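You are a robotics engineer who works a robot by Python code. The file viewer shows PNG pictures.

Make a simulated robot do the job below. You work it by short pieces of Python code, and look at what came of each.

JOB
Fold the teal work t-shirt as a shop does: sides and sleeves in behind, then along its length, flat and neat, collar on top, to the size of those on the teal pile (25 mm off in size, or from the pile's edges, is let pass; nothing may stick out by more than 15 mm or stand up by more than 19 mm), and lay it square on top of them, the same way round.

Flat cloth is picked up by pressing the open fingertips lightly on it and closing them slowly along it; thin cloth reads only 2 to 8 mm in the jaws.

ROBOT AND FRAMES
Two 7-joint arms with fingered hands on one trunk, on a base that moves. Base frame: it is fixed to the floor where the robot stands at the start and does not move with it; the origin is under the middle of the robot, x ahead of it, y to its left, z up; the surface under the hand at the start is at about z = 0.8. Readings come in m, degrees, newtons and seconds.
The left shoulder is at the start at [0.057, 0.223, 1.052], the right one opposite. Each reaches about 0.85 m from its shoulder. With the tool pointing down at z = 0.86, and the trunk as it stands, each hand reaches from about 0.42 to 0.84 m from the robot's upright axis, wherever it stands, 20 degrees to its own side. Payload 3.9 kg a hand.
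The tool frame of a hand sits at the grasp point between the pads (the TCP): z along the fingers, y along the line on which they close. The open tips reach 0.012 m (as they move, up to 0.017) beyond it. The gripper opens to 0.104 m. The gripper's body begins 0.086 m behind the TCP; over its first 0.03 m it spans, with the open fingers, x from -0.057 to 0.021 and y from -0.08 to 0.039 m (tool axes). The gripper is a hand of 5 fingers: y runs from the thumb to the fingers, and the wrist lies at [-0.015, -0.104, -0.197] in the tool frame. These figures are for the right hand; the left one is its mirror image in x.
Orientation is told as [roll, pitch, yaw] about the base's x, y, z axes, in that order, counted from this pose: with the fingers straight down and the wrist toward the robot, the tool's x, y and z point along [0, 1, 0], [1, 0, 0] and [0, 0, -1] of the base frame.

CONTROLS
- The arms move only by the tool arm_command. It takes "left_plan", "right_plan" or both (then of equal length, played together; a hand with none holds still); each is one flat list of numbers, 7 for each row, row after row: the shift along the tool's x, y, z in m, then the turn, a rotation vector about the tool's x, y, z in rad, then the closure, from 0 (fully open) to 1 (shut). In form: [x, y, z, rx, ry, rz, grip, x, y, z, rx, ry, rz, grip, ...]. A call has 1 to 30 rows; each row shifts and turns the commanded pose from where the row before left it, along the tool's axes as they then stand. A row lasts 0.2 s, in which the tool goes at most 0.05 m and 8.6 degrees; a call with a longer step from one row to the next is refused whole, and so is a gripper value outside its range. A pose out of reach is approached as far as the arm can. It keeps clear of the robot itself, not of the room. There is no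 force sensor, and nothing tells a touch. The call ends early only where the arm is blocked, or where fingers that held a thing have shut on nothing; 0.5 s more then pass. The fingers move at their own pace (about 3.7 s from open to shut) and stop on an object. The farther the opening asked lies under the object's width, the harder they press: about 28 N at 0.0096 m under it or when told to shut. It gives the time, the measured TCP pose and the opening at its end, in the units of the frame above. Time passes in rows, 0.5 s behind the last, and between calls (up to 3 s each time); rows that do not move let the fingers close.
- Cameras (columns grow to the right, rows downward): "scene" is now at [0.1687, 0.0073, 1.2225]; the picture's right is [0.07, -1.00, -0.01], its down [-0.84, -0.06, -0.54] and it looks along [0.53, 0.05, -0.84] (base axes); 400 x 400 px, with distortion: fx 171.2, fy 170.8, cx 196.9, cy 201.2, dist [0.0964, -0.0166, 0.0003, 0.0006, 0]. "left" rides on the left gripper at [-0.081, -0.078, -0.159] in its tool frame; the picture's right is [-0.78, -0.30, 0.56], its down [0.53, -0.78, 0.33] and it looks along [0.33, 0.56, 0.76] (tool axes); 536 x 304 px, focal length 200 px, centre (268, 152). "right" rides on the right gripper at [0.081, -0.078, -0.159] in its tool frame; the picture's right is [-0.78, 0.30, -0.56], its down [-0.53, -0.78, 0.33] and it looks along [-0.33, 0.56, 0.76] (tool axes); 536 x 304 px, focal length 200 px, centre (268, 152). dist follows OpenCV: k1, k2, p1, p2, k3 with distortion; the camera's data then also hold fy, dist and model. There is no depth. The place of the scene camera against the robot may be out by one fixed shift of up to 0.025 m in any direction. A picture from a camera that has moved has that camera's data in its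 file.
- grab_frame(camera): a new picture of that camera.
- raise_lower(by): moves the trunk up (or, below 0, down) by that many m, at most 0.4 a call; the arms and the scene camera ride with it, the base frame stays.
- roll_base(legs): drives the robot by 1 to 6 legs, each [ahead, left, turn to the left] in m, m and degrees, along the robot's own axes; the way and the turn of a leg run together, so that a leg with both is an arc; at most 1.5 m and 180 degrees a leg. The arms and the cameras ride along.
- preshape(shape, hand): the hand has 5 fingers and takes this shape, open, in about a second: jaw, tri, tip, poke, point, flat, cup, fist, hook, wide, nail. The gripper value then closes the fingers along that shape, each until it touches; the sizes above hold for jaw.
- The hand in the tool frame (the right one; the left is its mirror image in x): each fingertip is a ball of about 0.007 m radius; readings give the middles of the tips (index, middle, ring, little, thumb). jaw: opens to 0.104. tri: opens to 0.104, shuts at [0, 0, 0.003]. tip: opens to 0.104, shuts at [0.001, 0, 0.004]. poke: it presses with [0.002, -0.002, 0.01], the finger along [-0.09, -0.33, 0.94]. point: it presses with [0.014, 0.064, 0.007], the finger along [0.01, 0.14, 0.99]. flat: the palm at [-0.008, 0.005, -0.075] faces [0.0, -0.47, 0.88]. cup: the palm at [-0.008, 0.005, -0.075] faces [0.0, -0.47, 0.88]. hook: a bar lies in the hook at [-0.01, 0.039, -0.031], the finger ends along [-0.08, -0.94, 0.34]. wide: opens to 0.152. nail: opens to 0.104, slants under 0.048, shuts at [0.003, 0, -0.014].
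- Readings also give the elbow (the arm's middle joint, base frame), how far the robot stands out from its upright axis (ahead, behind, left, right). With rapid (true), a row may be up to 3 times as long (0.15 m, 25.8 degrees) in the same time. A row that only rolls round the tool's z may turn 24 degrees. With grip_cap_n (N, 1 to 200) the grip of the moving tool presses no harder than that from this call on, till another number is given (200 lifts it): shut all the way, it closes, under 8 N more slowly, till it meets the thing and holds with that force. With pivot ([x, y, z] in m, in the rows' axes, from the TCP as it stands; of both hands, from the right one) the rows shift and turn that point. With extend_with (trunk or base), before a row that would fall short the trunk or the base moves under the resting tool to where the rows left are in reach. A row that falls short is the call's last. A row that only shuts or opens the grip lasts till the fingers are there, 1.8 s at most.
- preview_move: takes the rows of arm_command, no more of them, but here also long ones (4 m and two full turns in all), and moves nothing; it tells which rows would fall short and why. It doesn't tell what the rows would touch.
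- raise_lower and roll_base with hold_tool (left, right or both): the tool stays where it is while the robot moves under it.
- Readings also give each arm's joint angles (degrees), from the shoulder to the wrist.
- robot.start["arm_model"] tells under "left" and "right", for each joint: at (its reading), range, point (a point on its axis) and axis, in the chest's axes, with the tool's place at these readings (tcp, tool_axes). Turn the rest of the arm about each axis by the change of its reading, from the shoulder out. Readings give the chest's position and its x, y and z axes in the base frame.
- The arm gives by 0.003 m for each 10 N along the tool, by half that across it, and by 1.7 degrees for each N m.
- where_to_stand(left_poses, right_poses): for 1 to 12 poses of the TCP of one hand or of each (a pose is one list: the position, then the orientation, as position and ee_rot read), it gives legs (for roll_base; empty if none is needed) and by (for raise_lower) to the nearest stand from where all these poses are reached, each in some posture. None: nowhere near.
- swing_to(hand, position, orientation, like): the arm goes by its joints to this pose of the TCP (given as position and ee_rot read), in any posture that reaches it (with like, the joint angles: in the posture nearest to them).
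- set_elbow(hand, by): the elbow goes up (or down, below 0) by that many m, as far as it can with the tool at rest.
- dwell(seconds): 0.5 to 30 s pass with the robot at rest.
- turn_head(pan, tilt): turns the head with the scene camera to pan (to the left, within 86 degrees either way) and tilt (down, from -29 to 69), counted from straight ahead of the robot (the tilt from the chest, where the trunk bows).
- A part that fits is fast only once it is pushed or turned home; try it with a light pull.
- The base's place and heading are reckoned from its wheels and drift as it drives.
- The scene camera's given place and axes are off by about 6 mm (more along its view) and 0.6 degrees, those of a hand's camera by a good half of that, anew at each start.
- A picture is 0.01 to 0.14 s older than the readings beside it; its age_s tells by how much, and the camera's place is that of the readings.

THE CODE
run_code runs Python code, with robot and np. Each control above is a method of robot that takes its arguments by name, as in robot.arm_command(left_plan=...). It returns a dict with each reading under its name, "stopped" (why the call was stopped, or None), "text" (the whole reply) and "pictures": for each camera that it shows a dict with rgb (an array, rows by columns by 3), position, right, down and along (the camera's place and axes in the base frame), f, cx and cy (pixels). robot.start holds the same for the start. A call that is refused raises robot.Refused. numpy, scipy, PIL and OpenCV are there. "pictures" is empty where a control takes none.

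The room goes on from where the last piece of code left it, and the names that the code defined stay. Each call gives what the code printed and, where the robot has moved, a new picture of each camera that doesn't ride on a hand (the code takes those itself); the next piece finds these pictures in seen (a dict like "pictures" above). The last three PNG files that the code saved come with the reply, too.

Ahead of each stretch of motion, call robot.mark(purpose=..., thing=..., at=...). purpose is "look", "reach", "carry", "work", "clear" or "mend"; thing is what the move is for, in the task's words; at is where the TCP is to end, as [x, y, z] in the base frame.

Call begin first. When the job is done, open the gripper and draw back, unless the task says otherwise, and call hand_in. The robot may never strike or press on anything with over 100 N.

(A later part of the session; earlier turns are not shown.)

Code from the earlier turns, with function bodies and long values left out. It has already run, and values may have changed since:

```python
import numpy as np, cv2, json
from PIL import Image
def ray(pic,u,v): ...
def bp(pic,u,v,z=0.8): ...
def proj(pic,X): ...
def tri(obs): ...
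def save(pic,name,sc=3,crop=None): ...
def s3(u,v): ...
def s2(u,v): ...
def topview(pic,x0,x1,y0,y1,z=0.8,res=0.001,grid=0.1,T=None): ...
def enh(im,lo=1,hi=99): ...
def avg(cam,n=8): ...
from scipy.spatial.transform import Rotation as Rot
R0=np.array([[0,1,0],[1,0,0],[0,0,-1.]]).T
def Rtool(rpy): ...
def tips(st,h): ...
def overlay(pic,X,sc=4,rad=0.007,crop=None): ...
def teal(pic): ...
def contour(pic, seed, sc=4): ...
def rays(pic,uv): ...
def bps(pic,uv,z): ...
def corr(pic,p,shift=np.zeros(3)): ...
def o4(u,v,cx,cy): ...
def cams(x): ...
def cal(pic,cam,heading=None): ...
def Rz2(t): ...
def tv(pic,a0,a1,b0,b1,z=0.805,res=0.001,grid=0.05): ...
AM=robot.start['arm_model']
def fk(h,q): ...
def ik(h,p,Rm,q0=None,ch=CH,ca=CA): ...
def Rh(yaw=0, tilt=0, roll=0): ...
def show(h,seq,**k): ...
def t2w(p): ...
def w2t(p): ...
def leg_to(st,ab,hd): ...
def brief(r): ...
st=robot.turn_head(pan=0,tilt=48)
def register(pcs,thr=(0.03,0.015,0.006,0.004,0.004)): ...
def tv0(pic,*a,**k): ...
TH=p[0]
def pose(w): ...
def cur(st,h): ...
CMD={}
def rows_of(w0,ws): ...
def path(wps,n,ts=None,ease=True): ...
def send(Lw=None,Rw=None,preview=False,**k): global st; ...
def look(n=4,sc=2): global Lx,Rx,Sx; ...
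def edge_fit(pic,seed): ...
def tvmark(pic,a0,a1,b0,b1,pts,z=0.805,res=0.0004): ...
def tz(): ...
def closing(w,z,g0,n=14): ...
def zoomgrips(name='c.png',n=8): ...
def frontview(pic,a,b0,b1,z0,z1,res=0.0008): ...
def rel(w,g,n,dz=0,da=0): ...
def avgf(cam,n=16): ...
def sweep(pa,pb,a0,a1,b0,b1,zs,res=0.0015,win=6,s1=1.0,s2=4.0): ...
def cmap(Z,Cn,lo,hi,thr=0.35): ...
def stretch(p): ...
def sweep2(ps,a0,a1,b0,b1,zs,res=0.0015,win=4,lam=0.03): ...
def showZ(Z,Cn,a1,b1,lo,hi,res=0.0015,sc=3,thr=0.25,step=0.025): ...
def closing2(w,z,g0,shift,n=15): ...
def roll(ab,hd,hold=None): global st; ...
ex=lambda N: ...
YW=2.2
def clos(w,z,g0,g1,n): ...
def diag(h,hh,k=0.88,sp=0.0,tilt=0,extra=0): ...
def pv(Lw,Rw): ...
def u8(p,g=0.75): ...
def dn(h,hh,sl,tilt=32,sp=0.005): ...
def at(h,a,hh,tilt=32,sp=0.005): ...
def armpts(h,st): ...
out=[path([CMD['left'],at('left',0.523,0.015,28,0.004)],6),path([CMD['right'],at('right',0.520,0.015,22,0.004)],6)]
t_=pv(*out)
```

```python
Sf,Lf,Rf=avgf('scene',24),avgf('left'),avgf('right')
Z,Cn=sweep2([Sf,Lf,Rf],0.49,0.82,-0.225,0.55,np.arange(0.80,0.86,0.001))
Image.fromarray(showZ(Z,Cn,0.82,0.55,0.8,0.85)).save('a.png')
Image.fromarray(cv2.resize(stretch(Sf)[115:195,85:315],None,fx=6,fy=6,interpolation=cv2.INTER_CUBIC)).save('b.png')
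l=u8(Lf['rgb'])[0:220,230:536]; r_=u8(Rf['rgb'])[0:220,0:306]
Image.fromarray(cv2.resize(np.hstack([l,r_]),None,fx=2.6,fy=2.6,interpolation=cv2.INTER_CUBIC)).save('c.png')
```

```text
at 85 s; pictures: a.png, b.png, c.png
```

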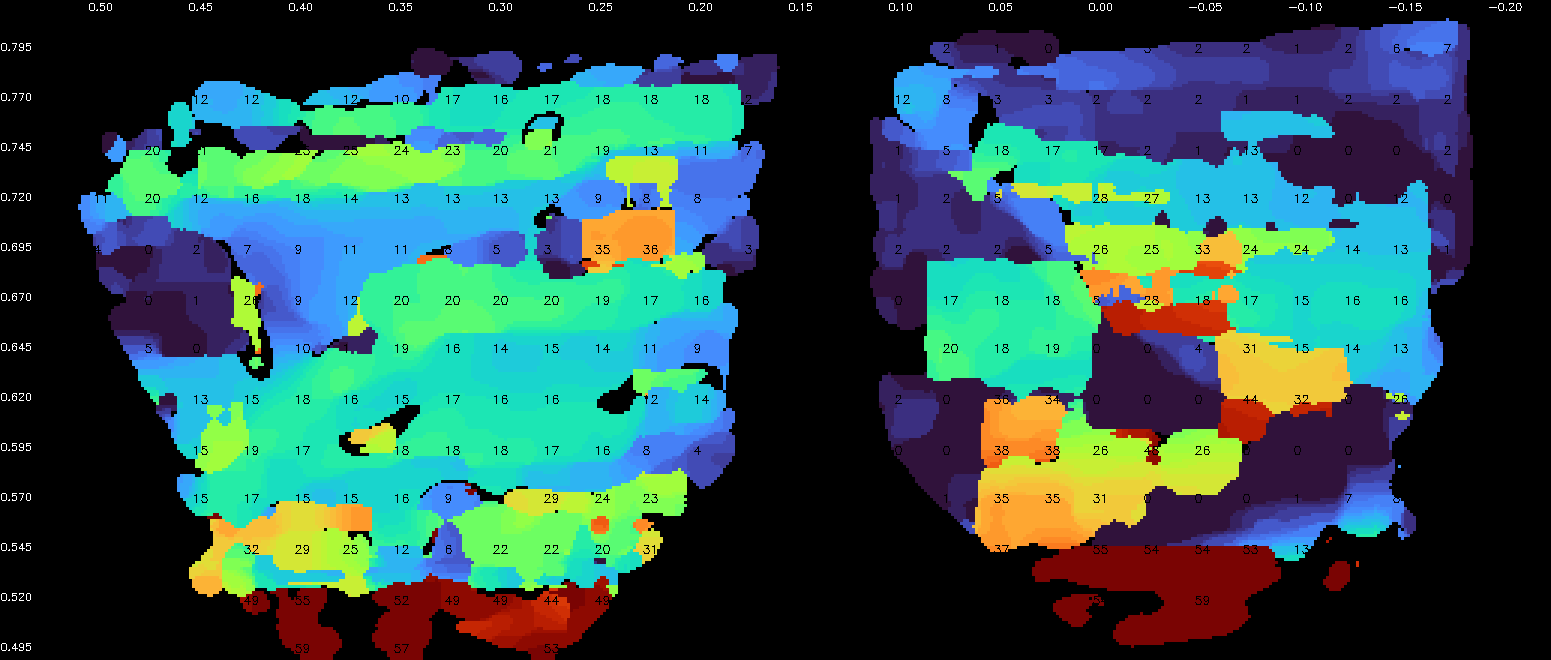

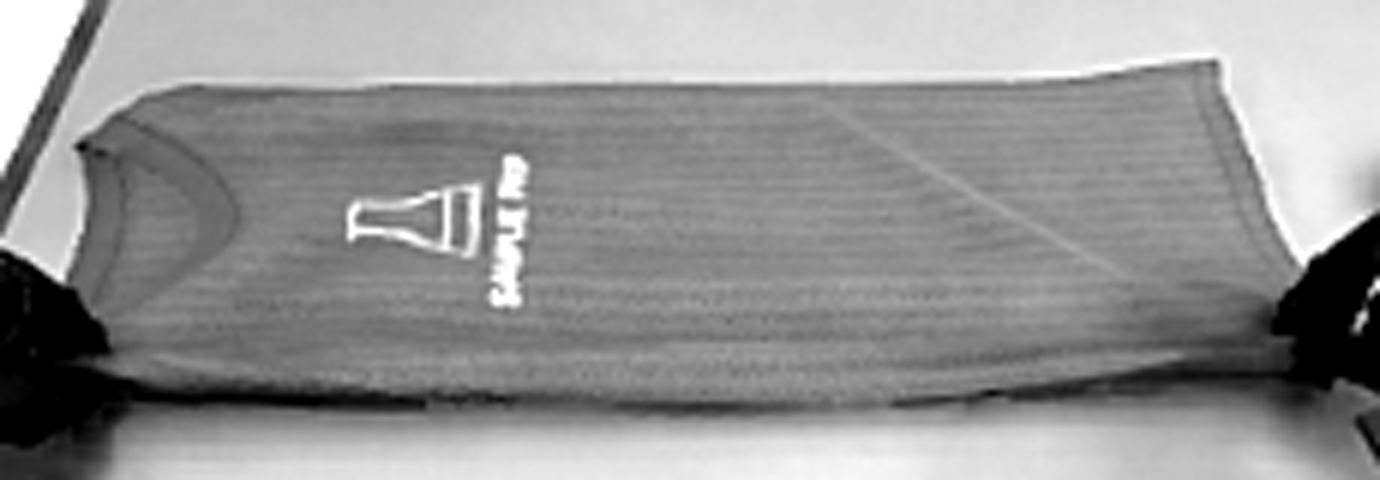

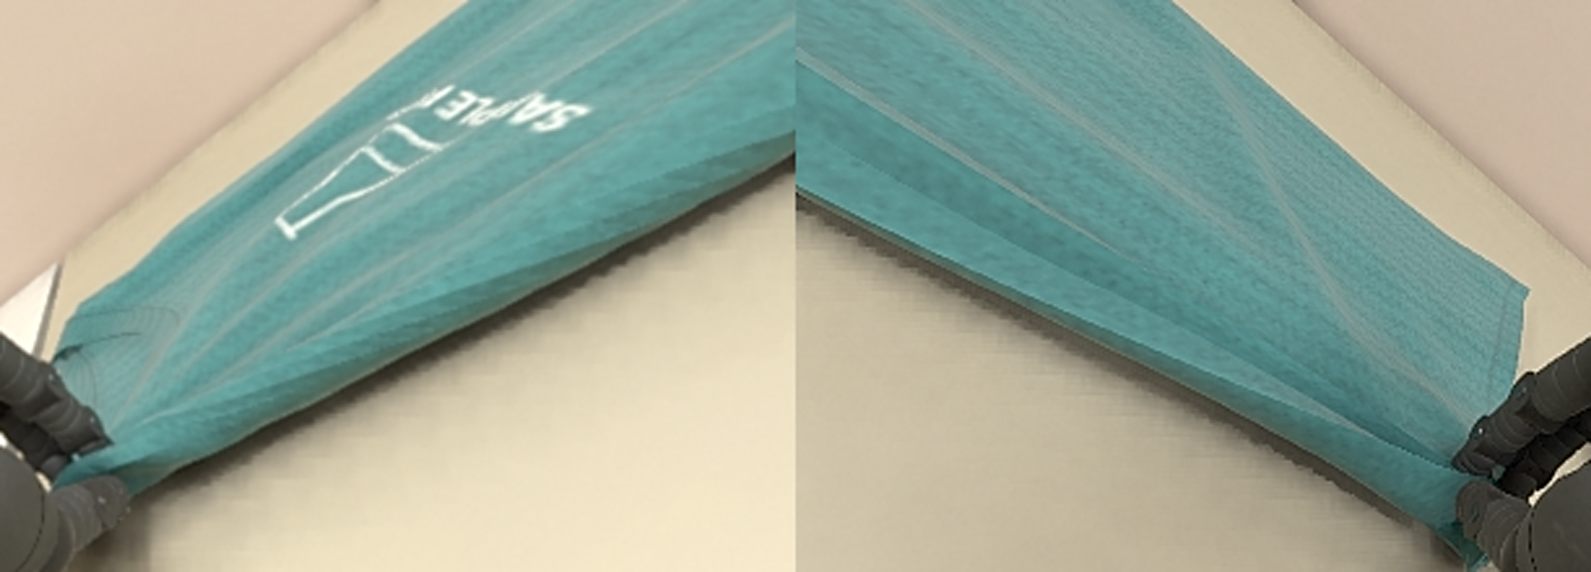

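```python
robot.mark(purpose="clear",thing="teal work t-shirt, near fold",at=t2w([0.51,0.44,0.93]).tolist())
out=[]; G4=0.55
for h,sg in(('left',1),('right',-1)):
    w=CMD[h]; o=rel(w,G4,8,dz=0.008,da=-0.004); e=o[-1]
    o2=path([e,[e[0]-0.02,e[1],0.858,YW,e[4]-5,0,G4],[e[0]-0.022,e[1]-sg*0.005,0.89,YW,10,0,G4],[e[0]-0.005,e[1]-sg*0.03,0.935,YW,0,0,G4]],9)
    out.append(np.vstack([o,o2]))
t_=pv(*out); print(t_)
if 'every row' in t_:
    r=send(*out); print(armpts('right',st).round(3)[3:]); look(); Image.fromarray(tv(Sx,0.4,0.95,-0.3,0.6,res=0.0007,z=0.815)).save('c.png')
```

```text
every row is in reach
t 88.5 stopped None base [0.0739, 0.13, -16.0] chest [0.0964, 0.1235, 1.0582]
  left [0.5138 0.4152 0.9346] [0.0, 0.0, np.float64(2.3)] gap 0.0475 q [84.6, 63.6, -55.5, 124.1, 64.5, -91.1, 55.0]
  right [ 0.5359 -0.1229  0.9349] [-0.2, -0.1, np.float64(2.1)] gap 0.0451 q [64.0, 50.9, -27.1, 119.7, -124.4, 103.2, -140.6]
[[ 0.28  -0.323  0.943]
 [ 0.339 -0.272  1.003]
 [ 0.43  -0.141  1.133]
 [ 0.463 -0.14   1.09 ]]
at 89 s; pictures: scene, a.png, b.png, c.png
```

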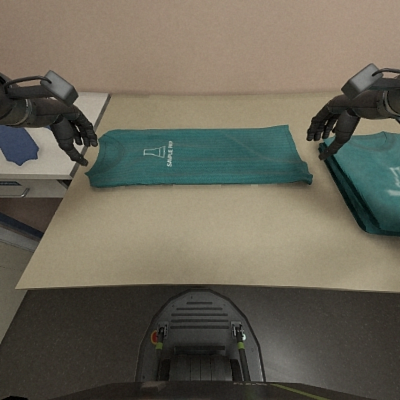

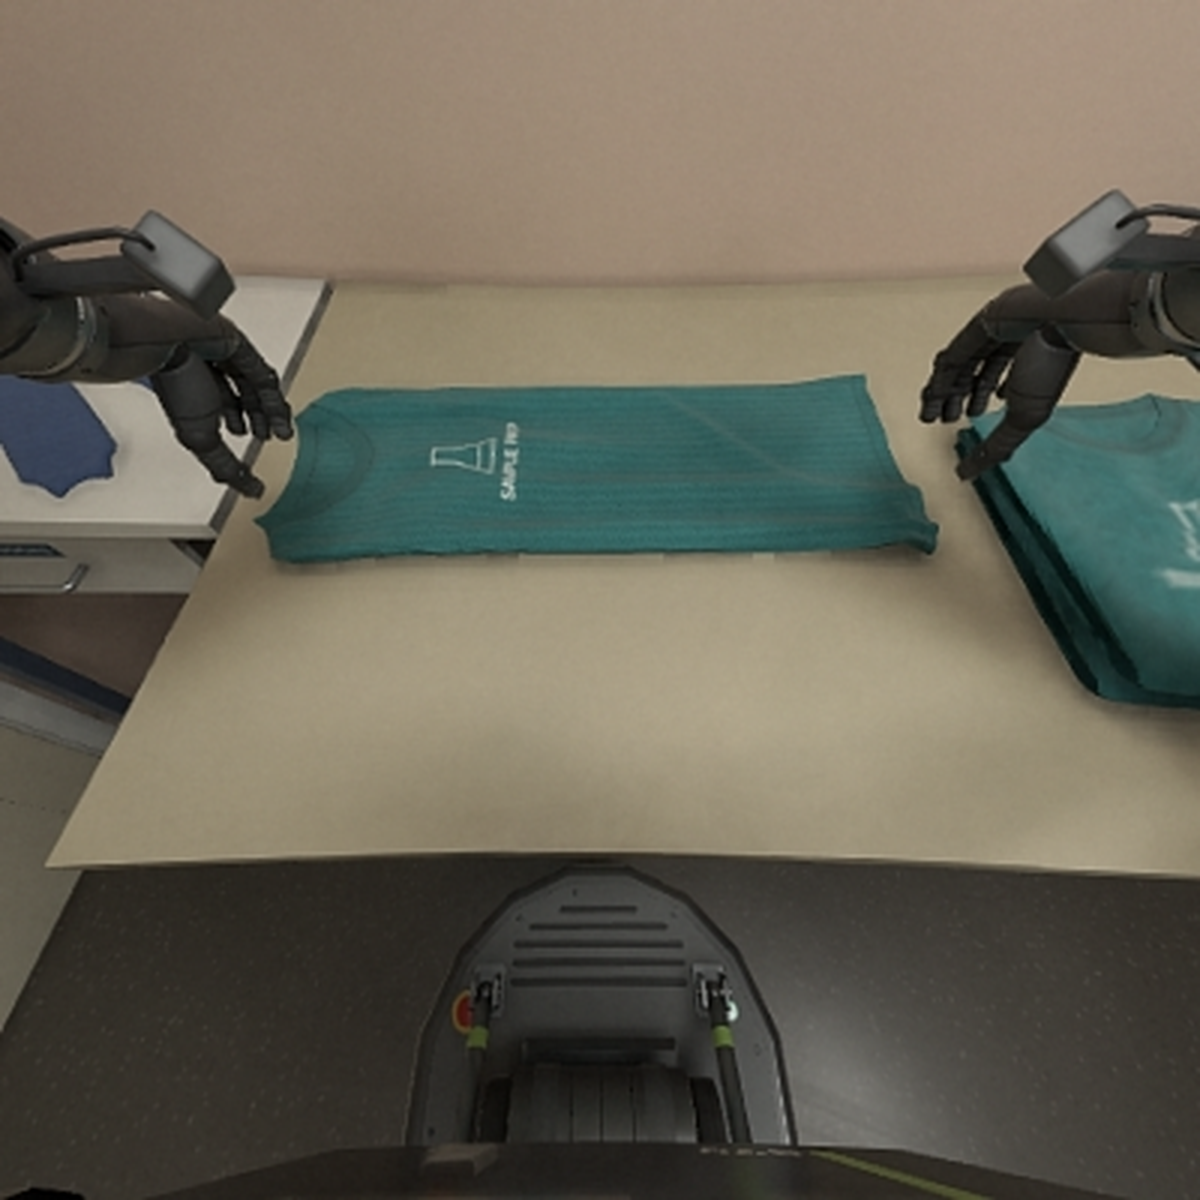

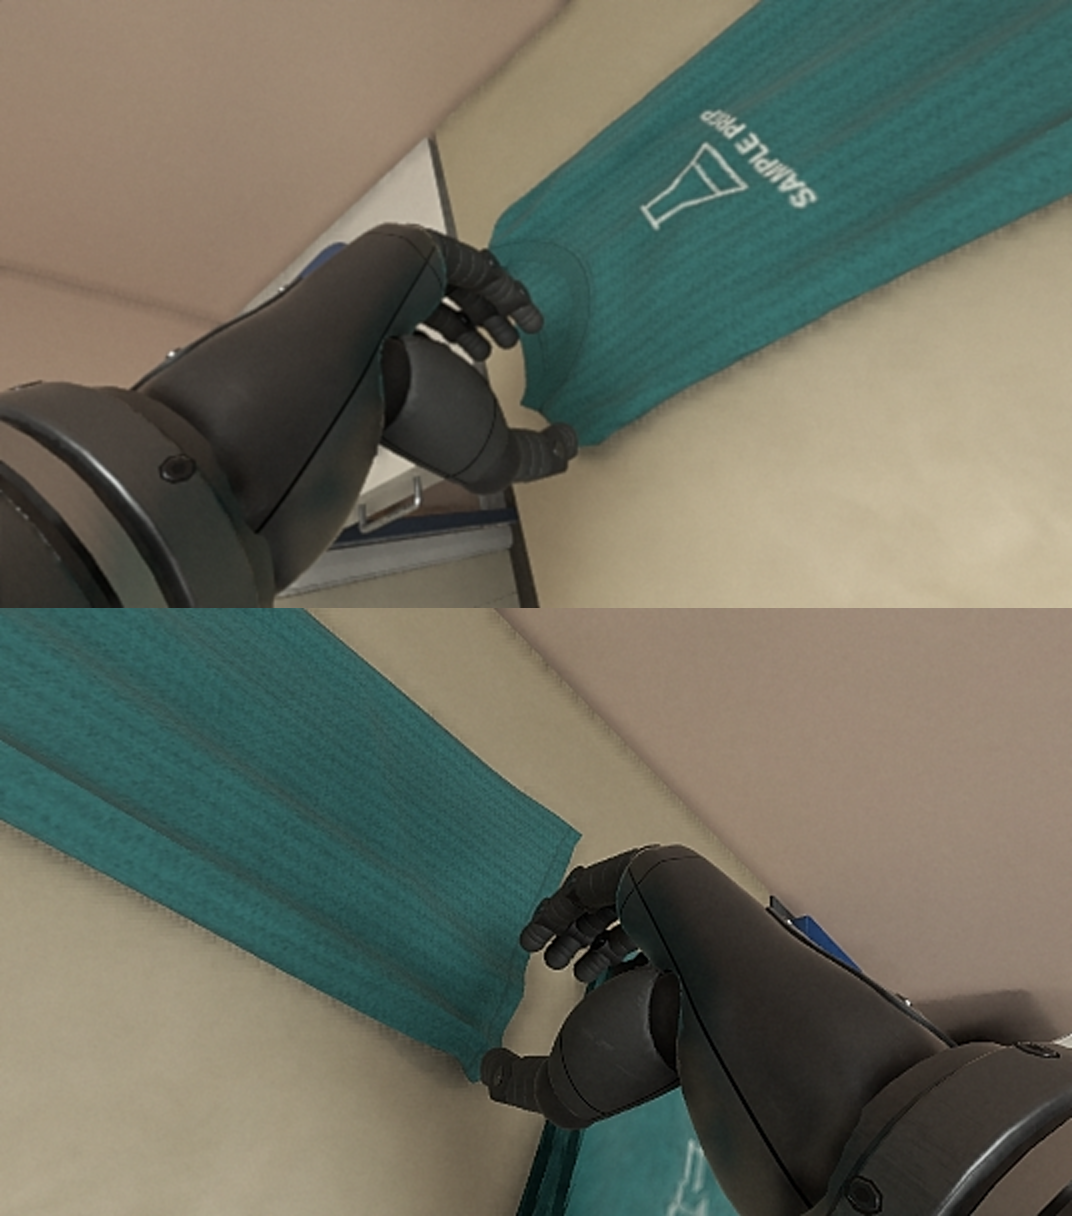

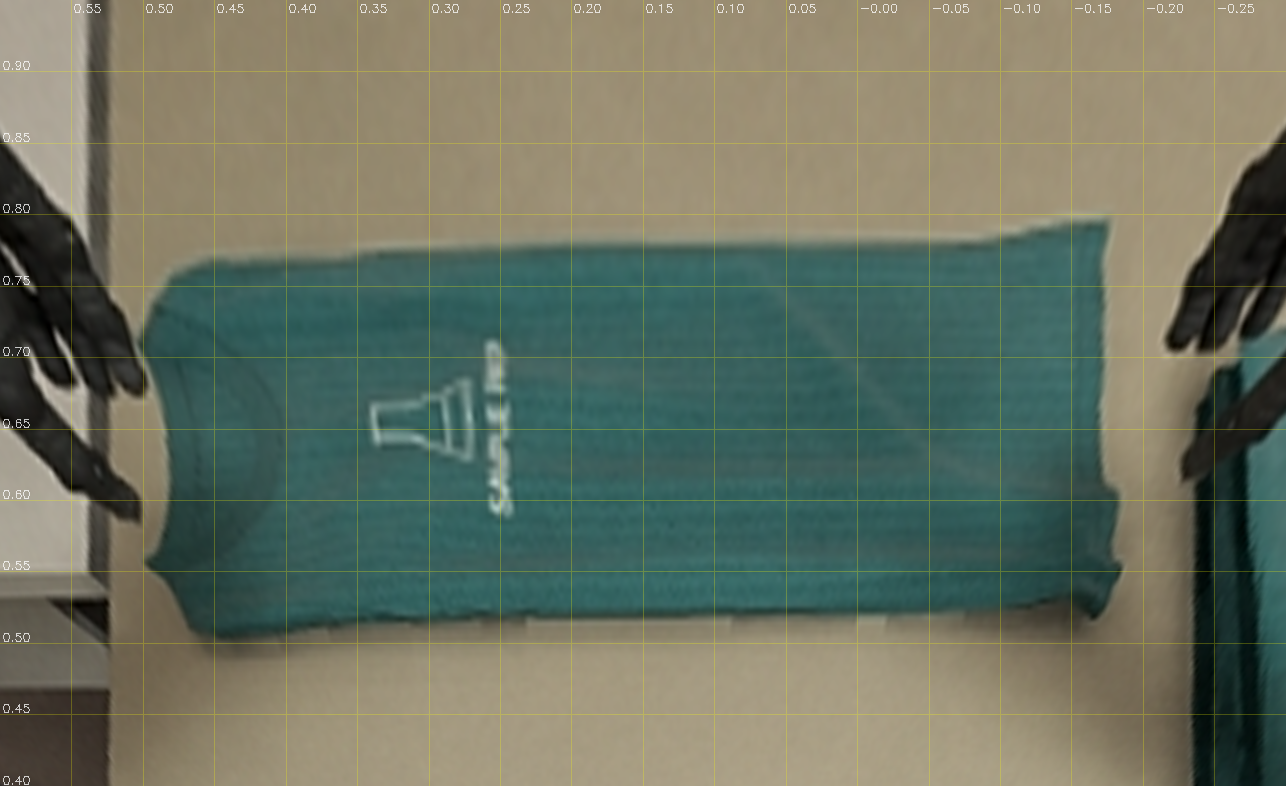

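```python
def chest_for(ab,hd,dz=0):
    Rz=Rot.from_euler('z',hd,degrees=True).as_matrix()
    return np.r_[np.array(ab)+Rz[:2,:2]@[0.021,0],1.058+dz],Rz@np.array([[0.986,0,-0.1667],[0,1,0],[0.1667,0,0.986]]).T
def marg(h,q):
    lo,hi=np.array(AM[h]['range']).T; return np.minimum(q-lo,hi-q)
QL=np.array(st['left_joint angles']); QR=np.array([95,60,-80,100,-115,65,-135.])
def ikT(h,w,q,ab,hd,dz=0):
    ch,ca=chest_for(ab,hd,dz); return ik(h,np.array(w[:3]),Rh(*w[3:6]),q,ch,ca)
for hd in(25,40,55):
    for ab in([0.05,-0.1],[0.05,-0.2],[0.1,-0.2],[0.05,0.0],[0.1,-0.3]):
        s_=f'{hd} {ab} '
        for h,w,q in(('left',[0.55,0.149,0.815,91.5,0,-8],QL),('right',[0.748,0.155,0.815,91.5,0,8],QR)):
            for z,dz in((0.815,0),(1.19,0.15)):
                w[2]=z; q,e,el=ikT(h,w,q,ab,hd,dz); s_+=f'| {h[0]} e{e:.0f} m{marg(h,q).min():.0f}(j{marg(h,q).argmin()+1}) el{el.round(2)}'
        print(s_)
print(Rh(0,0,8)@[0,0,-1])
```

```text
25 [0.05, -0.1] | l e0 m15(j6) el[0.31 0.25 1.09]| l e0 m13(j6) el[0.26 0.21 1.4 ]| r e156 m0(j7) el[ 0.52 -0.24  1.08]| r e173 m0(j7) el[ 0.52 -0.25  1.26]
25 [0.05, -0.2] | l e0 m9(j6) el[0.27 0.23 1.03]| l e0 m14(j6) el[0.24 0.18 1.38]| r e168 m0(j7) el[ 0.51 -0.27  1.06]| r e184 m0(j7) el[ 0.5  -0.29  1.27]
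25 [0.1, -0.2] | l e0 m16(j6) el[0.3  0.25 1.09]| l e0 m15(j6) el[0.25 0.2  1.4 ]| r e141 m0(j7) el[ 0.56 -0.28  1.06]| r e155 m0(j7) el[ 0.55 -0.28  1.27]
25 [0.05, 0.0] | l e0 m10(j2) el[0.33 0.28 1.08]| l e0 m8(j2) el[0.28 0.24 1.39]| r e155 m0(j7) el[ 0.52 -0.21  1.11]| r e174 m0(j7) el[ 0.52 -0.21  1.24]
25 [0.1, -0.3] | l e0 m5(j6) el[0.24 0.19 0.98]| l e0 m14(j6) el[0.23 0.16 1.36]| r e165 m0(j7) el[ 0.53 -0.31  1.05]| r e180 m0(j7) el[ 0.53 -0.32  1.27]
40 [0.05, -0.1] | l e0 m5(j2) el[0.26 0.21 1.04]| l e0 m2(j2) el[0.24 0.17 1.35]| r e133 m0(j7) el[ 0.56 -0.23  1.09]| r e147 m0(j7) el[ 0.56 -0.23  1.24]
40 [0.05, -0.2] | l e0 m16(j2) el[0.24 0.17 1.04]| l e0 m12(j2) el[0.22 0.13 1.34]| r e139 m0(j7) el[ 0.56 -0.26  1.07]| r e154 m0(j7) el[ 0.55 -0.27  1.26]
40 [0.1, -0.2] | l e0 m18(j6) el[0.26 0.21 1.07]| l e0 m16(j6) el[0.23 0.16 1.38]| r e112 m0(j7) el[ 0.61 -0.26  1.06]| r e125 m0(j7) el[ 0.6  -0.26  1.26]
40 [0.05, 0.0] | l e31 m0(j2) el[0.27 0.28 1.01]| l e36 m0(j2) el[0.24 0.26 1.35]| r e138 m0(j7) el[ 0.55 -0.19  1.13]| r e152 m0(j7) el[ 0.56 -0.18  1.22]
40 [0.1, -0.3] | l e0 m19(j6) el[0.23 0.15 1.03]| l e0 m10(j6) el[0.23 0.12 1.31]| r e131 m0(j7) el[ 0.58 -0.29  1.05]| r e145 m0(j7) el[ 0.58 -0.3   1.27]
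55 [0.05, -0.1] | l e56 m0(j2) el[0.19 0.23 1.01]| l e61 m0(j2) el[0.17 0.2  1.35]| r e120 m0(j7) el[ 0.59 -0.22  1.1 ]| r e131 m0(j7) el[ 0.59 -0.2   1.22]
55 [0.05, -0.2] | l e25 m0(j2) el[0.19 0.13 1.02]| l e36 m0(j2) el[0.17 0.11 1.32]| r e119 m0(j7) el[ 0.59 -0.25  1.08]| r e132 m0(j7) el[ 0.59 -0.24  1.25]
55 [0.1, -0.2] | l e0 m4(j2) el[0.23 0.15 1.03]| l e0 m1(j2) el[0.22 0.11 1.34]| r e93 m0(j7) el[ 0.64 -0.25  1.07]| r e102 m0(j7) el[ 0.64 -0.24  1.24]
55 [0.05, 0.0] | l e103 m0(j2) el[0.19 0.33 1.  ]| l e101 m0(j2) el[0.15 0.28 1.38]| r e133 m0(j3) el[ 0.57 -0.19  1.1 ]| r e140 m0(j7) el[ 0.59 -0.14  1.18]
55 [0.1, -0.3] | l e0 m9(j2) el[0.21 0.08 1.02]| l e0 m4(j2) el[0.22 0.03 1.32]| r e104 m0(j7) el[ 0.63 -0.28  1.06]| r e116 m0(j7) el[ 0.62 -0.27  1.26]
[ 0.         -0.1391731   0.99026807]
at 89 s; pictures: none, as the robot has not moved
```

```python
QR2=np.array([90,50,-75,80,65,-65,10.])
for hd in(0,15,25,40,55):
    for ab in([0.05,-0.1],[0.05,-0.2],[0.1,-0.1],[0.1,-0.2],[0.05,0.0],[0.1,0.0]):
        s_=f'{hd} {ab} '
        for h,w,q in(('left',[0.55,0.149,0.815,91.5,0,-8],QL),('right',[0.748,0.155,0.815,91.5,0,8],QR2)):
            for z,dz in((0.815,0),(1.19,0.15)):
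                w[2]=z; q,e,el=ikT(h,w,q,ab,hd,dz); s_+=f'| {h[0]} e{e:.0f} m{marg(h,q).min():.0f}(j{marg(h,q).argmin()+1})'+(f' {q.round(0)}' if dz==0 else '')
        print(s_)
```

```text
0 [0.05, -0.1] | l e0 m10(j7) [ 112.   36. -115.  106.   76. -103.  162.]| l e0 m8(j6)| r e122 m0(j2) [ 95. -23. -90.  12. 123. -60. -62.]| r e137 m0(j2)
0 [0.05, -0.2] | l e0 m11(j6) [ 107.   52. -108.  108.   65. -104.  148.]| l e0 m5(j6)| r e171 m0(j2) [ 94. -23. -90.  22. 120. -50. -53.]| r e182 m0(j2)
0 [0.1, -0.1] | l e0 m2(j7) [ 115.   38. -117.  117.   78. -104.  170.]| l e0 m7(j6)| r e88 m0(j2) [ 95. -23. -90.  15. 122. -62. -59.]| r e103 m0(j2)
0 [0.1, -0.2] | l e0 m8(j6) [ 109.   58. -110.  119.   65. -107.  154.]| l e0 m2(j6)| r e141 m0(j2) [ 94. -23. -90.  26. 118. -51. -49.]| r e152 m0(j2)
0 [0.05, 0.0] | l e0 m2(j7) [ 115.   18. -117.   98.   87. -101.  170.]| l e0 m10(j6)| r e87 m5(j2) [ 95. -18. -87.   7. 122. -69. -69.]| r e103 m5(j4)
0 [0.1, 0.0] | l e19 m0(j7) [ 103.   25. -101.  107.   79. -115.  172.]| l e0 m10(j6)| r e50 m3(j2) [ 95. -20. -88.   7. 123. -72. -67.]| r e67 m4(j2)
15 [0.05, -0.1] | l e0 m14(j6) [ 109.   15. -111.   91.   76. -101.  153.]| l e0 m13(j6)| r e73 m5(j4) [ 95. -11. -84.   7. 118. -66. -63.]| r e90 m5(j4)
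15 [0.05, -0.2] | l e0 m10(j6) [ 101.   30.  -99.   93.   61. -105.  140.]| l e0 m12(j6)| r e118 m5(j4) [ 95. -18. -87.   7. 120. -57. -58.]| r e132 m5(j4)
15 [0.1, -0.1] | l e0 m10(j7) [ 113.   18. -114.  103.   79. -100.  162.]| l e0 m13(j6)| r e39 m5(j4) [ 95. -13. -77.   7. 111. -69. -60.]| r e56 m5(j4)
15 [0.1, -0.2] | l e0 m12(j6) [ 107.   35. -108.  105.   66. -103.  149.]| l e0 m11(j6)| r e85 m3(j2) [ 95. -20. -94.   7. 126. -59. -56.]| r e101 m4(j2)
15 [0.05, 0.0] | l e0 m12(j6) [ 109.   -0. -110.   82.   82. -103.  159.]| l e0 m10(j6)| r e38 m5(j4) [ 94.  -4. -67.   7. 103. -76. -68.]| r e57 m5(j4)
15 [0.1, 0.0] | l e0 m3(j7) [ 114.    2. -114.   95.   87. -101.  169.]| l e0 m12(j6)| r e1 m5(j4) [ 94.  -5. -65.   7. 101. -79. -66.]| r e21 m5(j4)
25 [0.05, -0.1] | l e0 m15(j6) [ 107.    1. -108.   79.   73. -100.  146.]| l e0 m13(j6)| r e41 m5(j4) [ 94.  -1. -66.   7. 101. -71. -62.]| r e59 m5(j4)
25 [0.05, -0.2] | l e0 m9(j6) [  95.   16.  -92.   81.   54. -106.  131.]| l e0 m14(j6)| r e85 m5(j4) [ 95.  -8. -79.   7. 113. -61. -57.]| r e100 m5(j4)
25 [0.1, -0.1] | l e0 m12(j6) [ 108.    7. -108.   93.   74. -103.  154.]| l e0 m14(j6)| r e6 m5(j4) [ 94.  -3. -65.   7. 100. -74. -60.]| r e25 m5(j4)
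25 [0.1, -0.2] | l e0 m16(j6) [ 107.   21. -107.   95.   67.  -99.  144.]| l e0 m15(j6)| r e52 m5(j4) [ 95. -10. -81.   7. 114. -64. -55.]| r e69 m5(j4)
25 [0.05, 0.0] | l e0 m10(j2) [ 105.  -13. -106.   71.   76. -104.  151.]| l e0 m8(j2)| r e7 m5(j4) [ 94.   7. -60.   7.  97. -80. -68.]| r e26 m5(j4)
25 [0.1, 0.0] | l e0 m11(j6) [ 109.   -9. -108.   86.   81. -104.  161.]| l e0 m11(j6)| r e0 m39(j6) [ 85.  22. -62.  47.  97. -76. -46.]| r e0 m22(j6)
40 [0.05, -0.1] | l e0 m5(j2) [  98.  -18.  -97.   60.   59. -102.  131.]| l e0 m2(j2)| r e0 m21(j4) [ 89.  22. -55.  23.  92. -77. -55.]| r e15 m5(j4)
40 [0.05, -0.2] | l e0 m16(j2) [ 98.  -7. -97.  61.  57. -96. 123.]| l e0 m12(j2)| r e37 m5(j4) [ 94.   8. -60.   7.  95. -68. -57.]| r e55 m5(j4)
40 [0.1, -0.1] | l e0 m12(j2) [ 104.  -11. -103.   78.   68. -101.  142.]| l e0 m10(j2)| r e0 m43(j6) [ 83.  33. -60.  53.  95. -72. -37.]| r e0 m24(j6)
40 [0.1, -0.2] | l e0 m18(j6) [ 103.    1. -102.   79.   63.  -97.  133.]| l e0 m16(j6)| r e4 m5(j4) [ 94.   6. -59.   7.  94. -71. -55.]| r e24 m5(j4)
40 [0.05, 0.0] | l e31 m0(j2) [  92.  -23.  -90.   66.   52. -109.  137.]| l e36 m0(j2)| r e0 m39(j6) [ 82.  43. -59.  51. 101. -76. -48.]| r e0 m19(j6)
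40 [0.1, 0.0] | l e4 m0(j2) [  92.  -23.  -92.   72.   55. -115.  143.]| l e6 m0(j2)| r e0 m43(j6) [ 77.  50. -60.  70. 101. -72. -37.]| r e0 m22(j6)
55 [0.05, -0.1] | l e56 m0(j2) [ 92. -23. -90.  66.  47. -98. 124.]| l e61 m0(j2)| r e0 m43(j6) [ 78.  55. -57.  55. 101. -72. -42.]| r e0 m23(j6)
55 [0.05, -0.2] | l e25 m0(j2) [ 93. -23. -90.  51.  47. -92. 112.]| l e36 m0(j2)| r e0 m22(j4) [ 88.  32. -53.  24.  91. -74. -50.]| r e14 m5(j4)
55 [0.1, -0.1] | l e22 m0(j2) [  91.  -23.  -90.   70.   47. -105.  127.]| l e26 m0(j2)| r e0 m49(j6) [ 75.  61. -60.  72. 102. -66. -31.]| r e0 m25(j6)
55 [0.1, -0.2] | l e0 m4(j2) [ 96. -19. -94.  60.  52. -96. 118.]| l e0 m1(j2)| r e0 m46(j6) [ 81.  42. -58.  52.  94. -69. -32.]| r e0 m25(j6)
55 [0.05, 0.0] | l e103 m0(j2) [  90.  -23.  -90.   78.   48. -101.  133.]| l e101 m0(j2)| r e0 m46(j6) [ 72.  71. -58.  68. 112. -69. -45.]| r e0 m16(j6)
55 [0.1, 0.0] | l e75 m0(j2) [  89.  -23.  -90.   82.   49. -108.  137.]| l e68 m0(j2)| r e0 m52(j5) [ 69.  78. -61.  83. 112. -62. -37.]| r e0 m20(j6)
at 89 s; pictures: none, as the robot has not moved
```

```python
def pz(w): return t2w(w[:3]).tolist()+Rot.from_matrix(Rh(w[3]+TH,w[4],w[5])@R0.T).as_euler('xyz',degrees=True).tolist()
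WL=[0.55,0.149,0.815,91.5,0,-8]; WR=[0.748,0.155,0.815,91.5,0,8]
r_=robot.where_to_stand(left_poses=[pz(WL),pz([0.55,0.149,1.0,91.5,0,-8])],right_poses=[pz(WR),pz([0.748,0.155,1.0,91.5,0,8])]); print(r_['text'])
def equiv(w,ab,hd):   # the same pose relative to the robot, if it stood at ab, hd
    b=w2t(st['robot x, y, heading'][:2]); h0=st['robot x, y, heading'][2]-TH
    p=b+Rz2(h0-hd)@(np.array(w[:2])-ab); return np.r_[p,w[2],w[3]-hd+h0,w[4],w[5],w[6] if len(w)>6 else 0.35]
for ab,hd in(([0.1,-0.1],40),([0.08,-0.05],32),([0.08,0.0],25),([0.07,-0.08],38),([0.1,-0.03],28)):
    e=equiv(WL,ab,hd); e2=e.copy(); e2[2]=0.9; e3=e.copy(); e3[2]=1.04
    print(ab,hd,e.round(3),pv(np.vstack([path([CMD['left'],e2],12),e,e3]),None)[:330])
Sf,Lf,Rf=avgf('scene',24),avgf('left'),avgf('right')
Z,Cn=sweep2([Sf,Lf,Rf],0.47,0.82,-0.225,0.55,np.arange(0.795,0.85,0.001))
Image.fromarray(showZ(Z,Cn,0.82,0.55,0.8,0.84)).save('a.png')
```

```text
legs: [[0.15, -0.075, 0.0], [0.0, 0.0, 30.0]]
by: 0.1
[0.1, -0.1] 40 [ 0.537  0.052  0.815 51.964  0.    -8.     0.35 ] every row is in reach
[0.08, -0.05] 32 [ 0.536  0.07   0.815 59.964  0.    -8.     0.35 ] every row is in reach
[0.08, 0.0] 25 [ 0.52   0.087  0.815 66.964  0.    -8.     0.35 ] every row is in reach
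[0.07, -0.08] 38 [ 5.5100e-01  3.6000e-02  8.1500e-01  5.3964e+01  0.0000e+00 -8.0000e+00
  3.5000e-01] every row is in reach
[0.1, -0.03] 28 [ 0.513  0.097  0.815 63.964  0.    -8.     0.35 ] every row is in reach
at 89 s; pictures: scene, a.png
```

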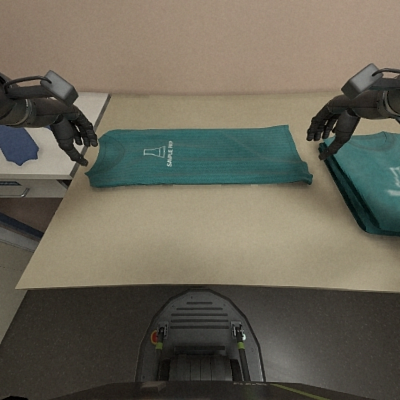

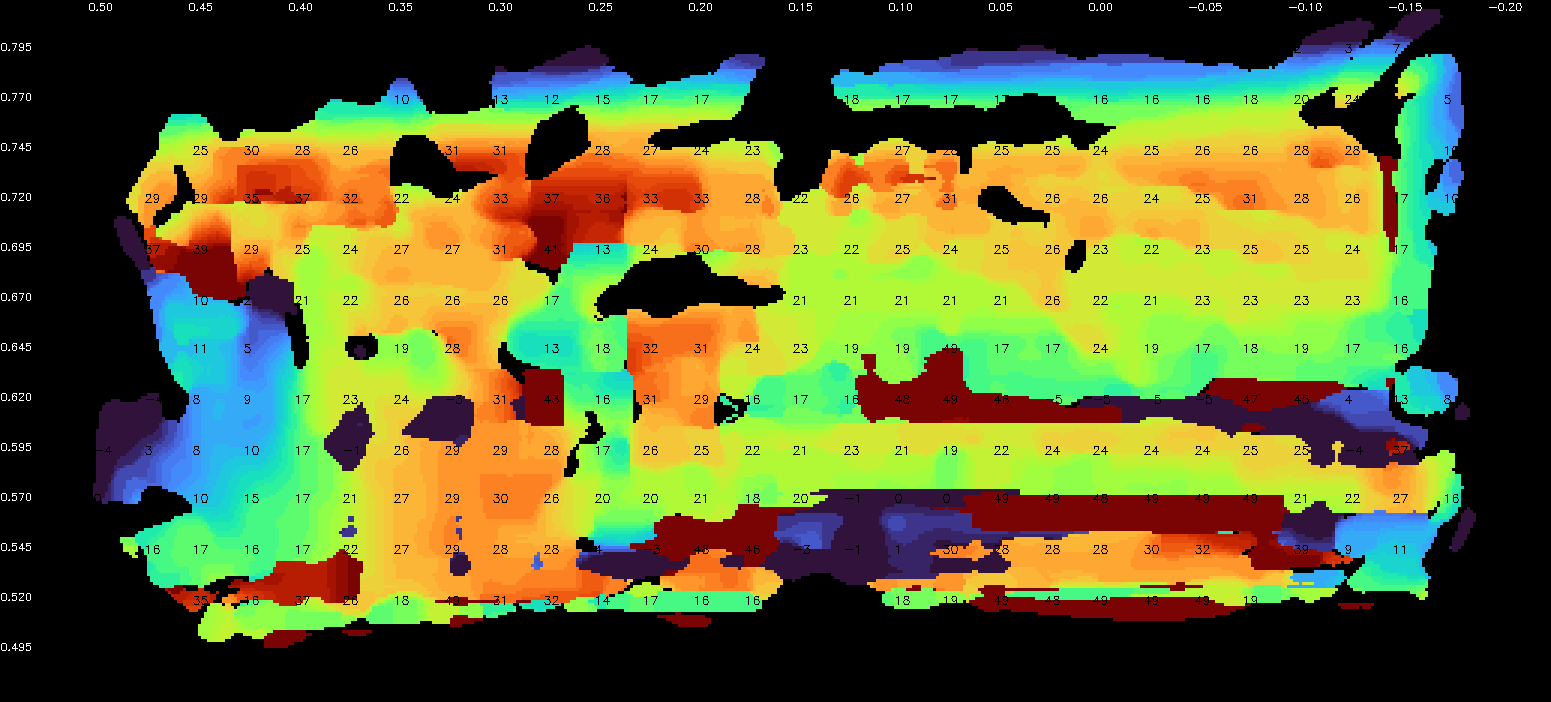

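```python
AB=[0.10,-0.035]; HD=30
for h,w,q,sg in(('left',WL,QL,-1),('right',WR,QR2,1)):
    for z,tl,dz in((0.93,0,0),(0.815,0,0),(1.0,10,0),(1.2,10,0.2)):
        q,e,el=ikT(h,[w[0],w[1],z,91.5,tl,w[5]],q,AB,HD,dz); print(h,z,round(e),q.round(0),el.round(2))
        if z==0.93 and h=='right': QH=q.copy()
    # at the pile
    for a,z,tl in((0.80,1.19,30),(0.6,1.05,30),(0.385,0.865,30)):
        q,e,el=ikT(h,[a,-0.39-sg*0.105,z,0,tl,w[5]],q,[-0.03,-0.39],0,0.2); print('  pile',h,z,round(e),q.round(0),el.round(2))
ch,ca=chest_for(AB,HD); q0=np.array(st['right_joint angles'])
for t in np.linspace(0,1,9):
    p,Rm,el=fk('right',q0+(QH-q0)*t); print(round(t,2),(ca@p+ch).round(3),(ca@Rm)[:,2].round(2),(ca@el+ch).round(2))
```

```text
left 0.93 0 [ 127.   -9. -107.   83.   95. -101.  149.] [0.32 0.27 1.2 ]
left 0.815 0 [ 113.  -11. -112.   84.   84.  -97.  156.] [0.35 0.27 1.12]
left 1.0 0 [ 140.  -16. -112.   77.  102. -105.  141.] [0.3  0.22 1.25]
left 1.2 0 [ 140.  -16. -113.   77.  102. -104.  141.] [0.3  0.21 1.45]
  pile left 1.19 0 [ 113.   14. -111.   48.   62.  -29.   62.] [ 0.34 -0.1   1.32]
  pile left 1.05 0 [  97.   40. -102.  108.   12.  -60.  100.] [0.29 0.03 1.23]
  pile left 0.865 0 [ 50.  45. -99. 125. -35. -79. 106.] [0.19 0.05 1.06]
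right 0.93 0 [ 97.  26. -64.  48. 101. -82. -38.] [ 0.59 -0.16  1.05]
right 0.815 0 [ 85.  26. -64.  49.  98. -73. -43.] [ 0.58 -0.16  0.99]
right 1.0 0 [ 99.  29. -60.  50. 106. -81. -37.] [ 0.59 -0.17  1.06]
right 1.2 0 [100.  29. -61.  50. 107. -81. -38.] [ 0.59 -0.18  1.26]
  pile right 1.19 0 [ 94.  13. -62.  48.  36. -45.  41.] [ 0.35 -0.67  1.23]
  pile right 1.05 0 [ 67.  37. -64. 108.   9. -65.  71.] [ 0.26 -0.79  1.11]
  pile right 0.865 0 [ 28.  44. -74. 125. -38. -69.  92.] [ 0.11 -0.83  1.02]
0.0 [ 0.668 -0.023  0.936] [ 0. -0. -1.] [ 0.55 -0.32  0.94]
0.12 [0.601 0.094 0.978] [-0.46  0.42 -0.78] [ 0.56 -0.3   0.95]
0.25 [0.569 0.157 1.094] [-0.78  0.62 -0.13] [ 0.56 -0.28  0.96]
0.38 [0.632 0.171 1.216] [-0.56  0.56  0.61] [ 0.57 -0.26  0.97]
0.5 [0.771 0.16  1.258] [0.13 0.37 0.92] [ 0.58 -0.24  0.98]
0.62 [0.899 0.15  1.187] [0.81 0.19 0.56] [ 0.58 -0.22  0.99]
0.75 [0.937 0.151 1.054] [ 0.98  0.09 -0.2 ] [ 0.59 -0.2   1.01]
0.88 [0.869 0.157 0.948] [ 0.55  0.05 -0.83] [ 0.59 -0.18  1.03]
1.0 [0.748 0.155 0.93 ] [-0.14 -0.   -0.99] [ 0.59 -0.16  1.05]
at 89 s; pictures: none, as the robot has not moved
```

```python
robot.mark(purpose="reach",thing="teal work t-shirt, middle of the folded strip at both edges",at=t2w(WR[:3]).tolist())
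e=equiv([0.745,0.155,0.94,91.5,0,8],AB,HD); print(e); p_=pz(e)
try:
    st=robot.swing_to(hand='right',position=p_[:3],orientation=p_[3:],like=QH.tolist()); brief(st); print(st['text'][:300])
except robot.Refused as ex_: print('refused',ex_)
```

```text
[ 6.85864794e-01 -6.20760426e-03  9.40000000e-01  6.19640348e+01
  0.00000000e+00  8.00000000e+00  3.50000000e-01]
refused it found no way there; nothing moved
at 89 s; pictures: scene
```

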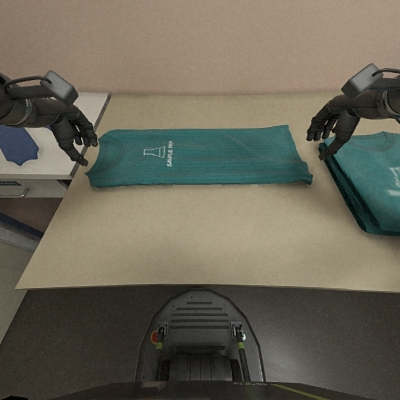

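```python
from scipy.optimize import minimize
chN=np.r_[w2t(st['chest position'])]; caN=Rot.from_euler('z',-TH,degrees=True).as_matrix()@np.array(st['chest axes']).T
def fkT(q):
    p,Rm,el=fk('right',q); return caN@p+chN,caN@Rm,caN@el+chN
q0=np.array(st['right_joint angles']); QH2,_,_=ik('right',e[:3],Rh(*e[3:6]),QH,chN,caN)
def seg(a,b,n=7): return [fkT(a+(b-a)*t) for t in np.linspace(0,1,n)]
def cost(qm):
    S_=seg(q0,qm)+seg(qm,QH2)[1:]; P_=np.array([s[0] for s in S_])
    ang=sum(np.linalg.norm(Rot.from_matrix(S_[i+1][1]@S_[i][1].T).as_rotvec()) for i in range(len(S_)-1))
    return np.linalg.norm(np.diff(P_,axis=0),axis=1).sum()+0.12*ang+20*(np.maximum(0.925-P_[:,2],0)**2).sum()*50+50*sum(max(0.935-s[2][2],0)**2 for s in S_)+0.0006*(np.abs(qm-q0)[:4].sum()+np.abs(qm-QH2)[:4].sum())
best=None
lo,hi=np.array(AM['right']['range']).T
for init in([90,45,-70,80,-10,0,-90],[100,50,-90,85,-110,5,-150],[100,50,-90,85,60,-5,30],[95,40,-80,70,0,0,100]):
    s_=minimize(cost,np.array(init,float),method='L-BFGS-B',bounds=list(zip(lo+8,hi-8)),options={'maxiter':40,'eps':0.05})
    print(round(s_.fun,3),s_.x.round(0))
    if best is None or s_.fun<best.fun: best=s_
QM=best.x
for s in seg(q0,QM)+seg(QM,QH2)[1:]: print(s[0].round(3),s[1][:,2].round(2),s[1][:,1].round(2),s[2].round(2))
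```

```text
1.714 [ 64.  60. -47. 105. -80.  48. -15.]
1.713 [ 64.  53. -44.  94. -64.  52.  -9.]
1.714 [ 65.  62. -50. 107. -75.  48.   1.]
1.713 [ 64.  59. -47. 106. -79.  46.   2.]
[ 0.534 -0.123  0.936] [ 0. -0. -1.] [1.   0.04 0.  ] [ 0.28 -0.32  0.94]
[ 0.541 -0.074  0.928] [-0.08  0.38 -0.92] [ 0.98 -0.14 -0.14] [ 0.28 -0.32  0.94]
[ 0.55  -0.034  0.931] [-0.1   0.71 -0.7 ] [ 0.87 -0.27 -0.4 ] [ 0.28 -0.32  0.94]
[ 0.565 -0.007  0.944] [-0.02  0.92 -0.38] [ 0.65 -0.28 -0.71] [ 0.28 -0.33  0.94]
[0.589 0.004 0.958] [ 0.17  0.98 -0.07] [ 0.32 -0.12 -0.94] [ 0.28 -0.33  0.94]
[0.619 0.    0.966] [0.44 0.89 0.13] [-0.04  0.17 -0.98] [ 0.27 -0.33  0.94]
[ 0.651 -0.016  0.965] [0.7  0.69 0.17] [-0.32  0.52 -0.79] [ 0.27 -0.33  0.94]
[ 0.717 -0.029  1.066] [0.83 0.35 0.44] [-0.19  0.91 -0.37] [ 0.3  -0.31  0.95]
[ 0.792 -0.09   1.099] [ 0.95 -0.08  0.31] [0.06 0.99 0.1 ] [ 0.32 -0.29  0.96]
[ 0.842 -0.138  1.054] [ 0.93 -0.35 -0.13] [0.37 0.86 0.34] [ 0.35 -0.27  0.98]
[ 0.84  -0.132  0.975] [ 0.7  -0.35 -0.62] [0.62 0.73 0.29] [ 0.37 -0.25  1.  ]
[ 0.781 -0.076  0.924] [ 0.31 -0.15 -0.94] [0.66 0.74 0.1 ] [ 0.38 -0.23  1.03]
[ 0.686 -0.006  0.94 ] [-0.12  0.07 -0.99] [ 0.47  0.88 -0.  ] [ 0.39 -0.21  1.05]
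at 89 s; pictures: none, as the robot has not moved
```

```python
pm,Rm_,_=fkT(QM); pm=pm+[0.0,0,0.035]
QM2,er,_=ik('right',pm,Rm_,QM,chN,caN); print(QM2.round(0),er)
S_=seg(q0,QM2)+seg(QM2,QH2)[1:]; print(np.array([s[0] for s in S_]).round(2).tolist())
Rw_=Rot.from_euler('z',TH,degrees=True).as_matrix()@Rm_
try:
    st=robot.swing_to(hand='right',position=t2w(pm).tolist(),orientation=Rot.from_matrix(Rw_@R0.T).as_euler('xyz',degrees=True).tolist(),like=QM2.tolist()); brief(st)
    st=robot.swing_to(hand='right',position=p_[:3],orientation=p_[3:],like=QH2.tolist()); brief(st)
except robot.Refused as ex_: print('refused',ex_)
CMD['right']=cur(st,'right'); print(CMD)
```

```text
[ 69.  54. -45.  94. -63.  53.  -5.] 2.857467111550118e-05
[[0.53, -0.12, 0.94], [0.54, -0.07, 0.93], [0.55, -0.04, 0.94], [0.57, -0.01, 0.96], [0.59, 0.0, 0.98], [0.62, -0.0, 0.99], [0.65, -0.02, 1.0], [0.71, -0.02, 1.1], [0.79, -0.09, 1.13], [0.84, -0.14, 1.08], [0.84, -0.13, 1.0], [0.78, -0.08, 0.93], [0.69, -0.01, 0.94]]
t 92.3 stopped None base [0.0739, 0.13, -16.0] chest [0.0965, 0.1234, 1.0586]
  left [0.5141 0.4154 0.9342] [0.1, 0.0, np.float64(2.3)] gap 0.0475 q [84.5, 63.7, -55.6, 124.1, 64.4, -91.0, 55.0]
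  right [ 0.6503 -0.0162  0.9998] [-105.7, 51.8, np.float64(121.9)] gap 0.0451 q [75.0, 56.9, -54.6, 94.6, -57.1, 48.8, -7.5]
t 96.9 stopped None base [0.0739, 0.13, -16.0] chest [0.0968, 0.1239, 1.0596]
  left [0.5139 0.4157 0.9341] [0.0, 0.0, np.float64(2.3)] gap 0.0475 q [84.3, 63.7, -55.6, 124.2, 64.3, -90.8, 55.1]
  right [ 0.6857 -0.0052  0.9402] [7.9, 0.2, np.float64(61.9)] gap 0.0451 q [99.3, 27.9, -70.3, 51.6, 105.6, -80.1, -35.5]
{'left': array([ 5.14000000e-01,  4.16011525e-01,  9.35000000e-01,  2.20000000e+00,
       -1.33226763e-15,  0.00000000e+00,  5.50000000e-01]), 'right': array([ 6.85652362e-01, -5.23901535e-03,  9.40200000e-01,  6.18640348e+01,
       -2.00000000e-01,  7.90000000e+00,  5.50000000e-01])}
at 97 s; pictures: scene
```

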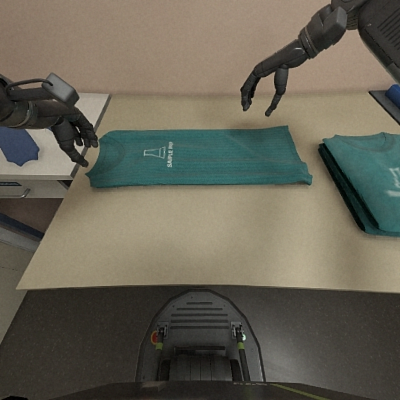

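```python
for a in(0.85,0.92,0.97):
    print(a,robot.where_to_stand(right_poses=[pz([a,0.0,0.83,0,-20,0])])['text'].replace('\n',' '))
QRn=np.array(st['right_joint angles'])
for ab,hd in(([0.085,-0.035],30),([0.08,-0.02],32),([0.075,-0.03],34)):
    s_=f'{ab} {hd}'
    for h,w,q in(('left',WL,QL),('right',WR,QRn)):
        for z,tl in((0.815,0),(1.0,10)):
            q,e_,el=ikT(h,[w[0],w[1],z,91.5,tl,w[5]],q,ab,hd); s_+=f' | {round(e_)} {q.round(0)}'
    print(s_)
Rf2=avgf('right'); q=dict(Rf2); q['rgb']=u8(Rf2['rgb']); save(q,'b.png',2.5)
```

```text
0.85 legs: [[0.15, 0.0, 0.0], [0.0, 0.0, 30.0]] by: 0.1
0.92 legs: [[0.075, -0.075, 0.0], [0.0, 0.0, 60.0]] by: 0.0
0.97 legs: None by: None
[0.085, -0.035] 30 | 0 [ 108.  -11. -108.   80.   78. -102.  153.] | 0 [ 137.  -17. -112.   72.   99. -106.  139.] | 0 [ 87.  24. -67.  42. 101. -74. -48.] | 0 [101.  26. -61.  43. 107. -82. -42.]
[0.08, -0.02] 32 | 0 [ 106.  -15. -106.   75.   76. -103.  150.] | 0 [ 136.  -21. -109.   67.   97. -108.  137.] | 0 [ 86.  30. -66.  47. 102. -74. -47.] | 0 [100.  32. -61.  47. 108. -83. -41.]
[0.075, -0.03] 34 | 0 [ 105.  -17. -104.   72.   73. -103.  147.] | 0 [ 134.  -23. -108.   64.   94. -108.  134.] | 0 [ 86.  31. -66.  46. 102. -73. -47.] | 0 [101.  33. -61.  47. 108. -83. -41.]
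at 97 s; pictures: scene, b.png
```

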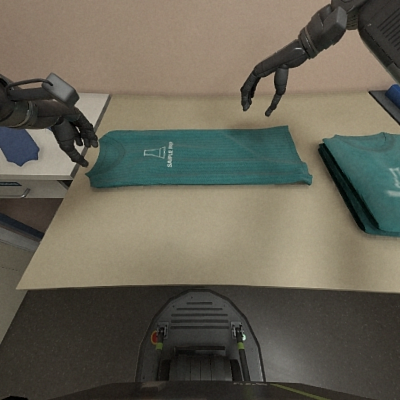

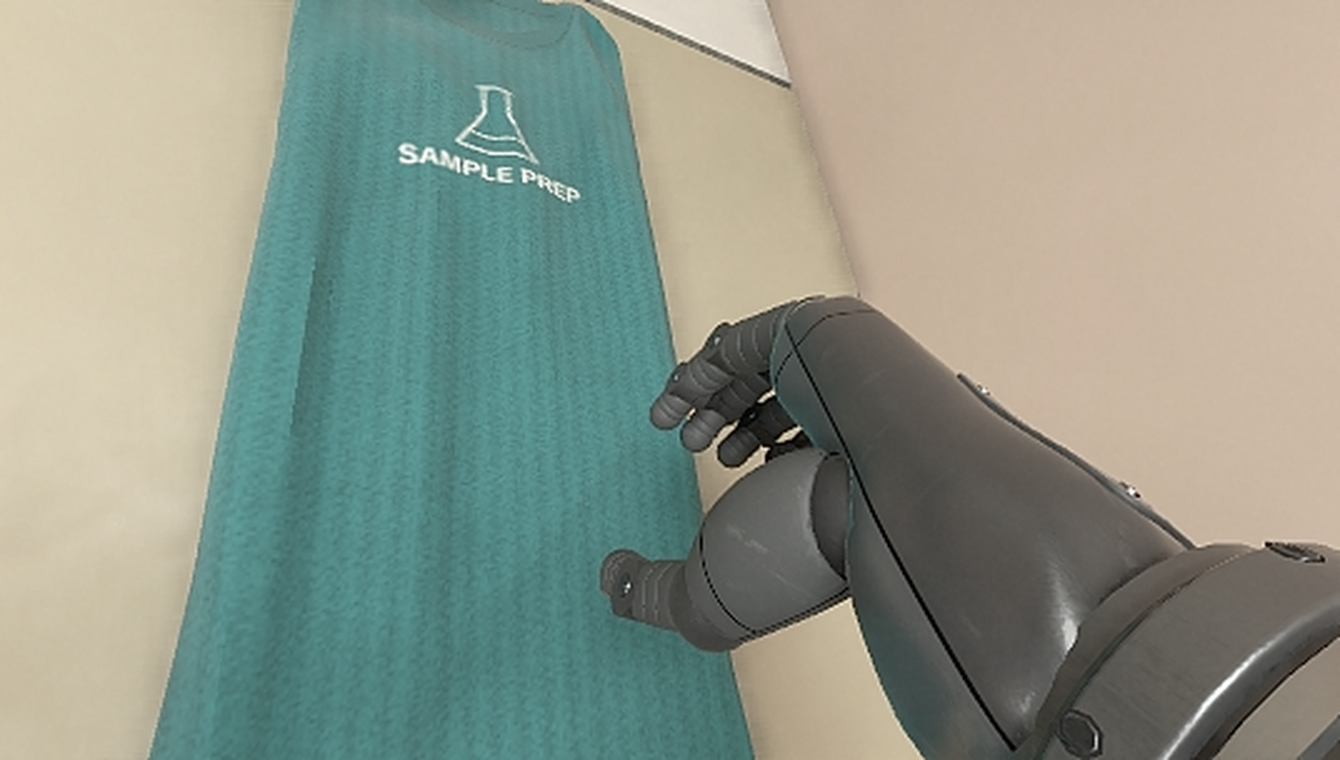

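```python
robot.mark(purpose="reach",thing="teal work t-shirt, middle of the folded strip at both edges",at=t2w(WL[:3]).tolist())
roll([0.095,-0.035],30)
print(CMD)
G5=0.35
Lw=path([CMD['left'],[0.49,0.26,0.925,62,0,-4,G5],[0.548,0.152,0.875,91.5,0,-8,G5]],13)
Rw=path([CMD['right'],[0.748,0.155,0.875,91.5,0,8,G5]],13)
t_=pv(Lw,Rw); print(t_)
look()
```

```text
t 98.9 stopped None base [0.0907, -0.0658, 13.6] chest [0.106, -0.0622, 1.0595]
  left [0.386  0.43   0.9339] [0.0, 0.0, np.float64(31.5)] gap 0.0475 q [84.3, 63.8, -55.6, 124.2, 64.3, -90.8, 55.1]
  right [0.7416 0.1455 0.9406] [8.0, 0.1, np.float64(91.2)] gap 0.0451 q [99.3, 28.0, -70.1, 51.5, 105.7, -80.2, -35.6]
{'left': array([ 0.38601815,  0.42998579,  0.9339    , 31.46403476, -0.        ,
        0.        ,  0.55      ]), 'right': array([ 0.74162444,  0.14550506,  0.9406    , 91.16403476, -0.1       ,
        8.        ,  0.55      ])}
every row is in reach
at 99 s; pictures: scene, a.png, b.png
```

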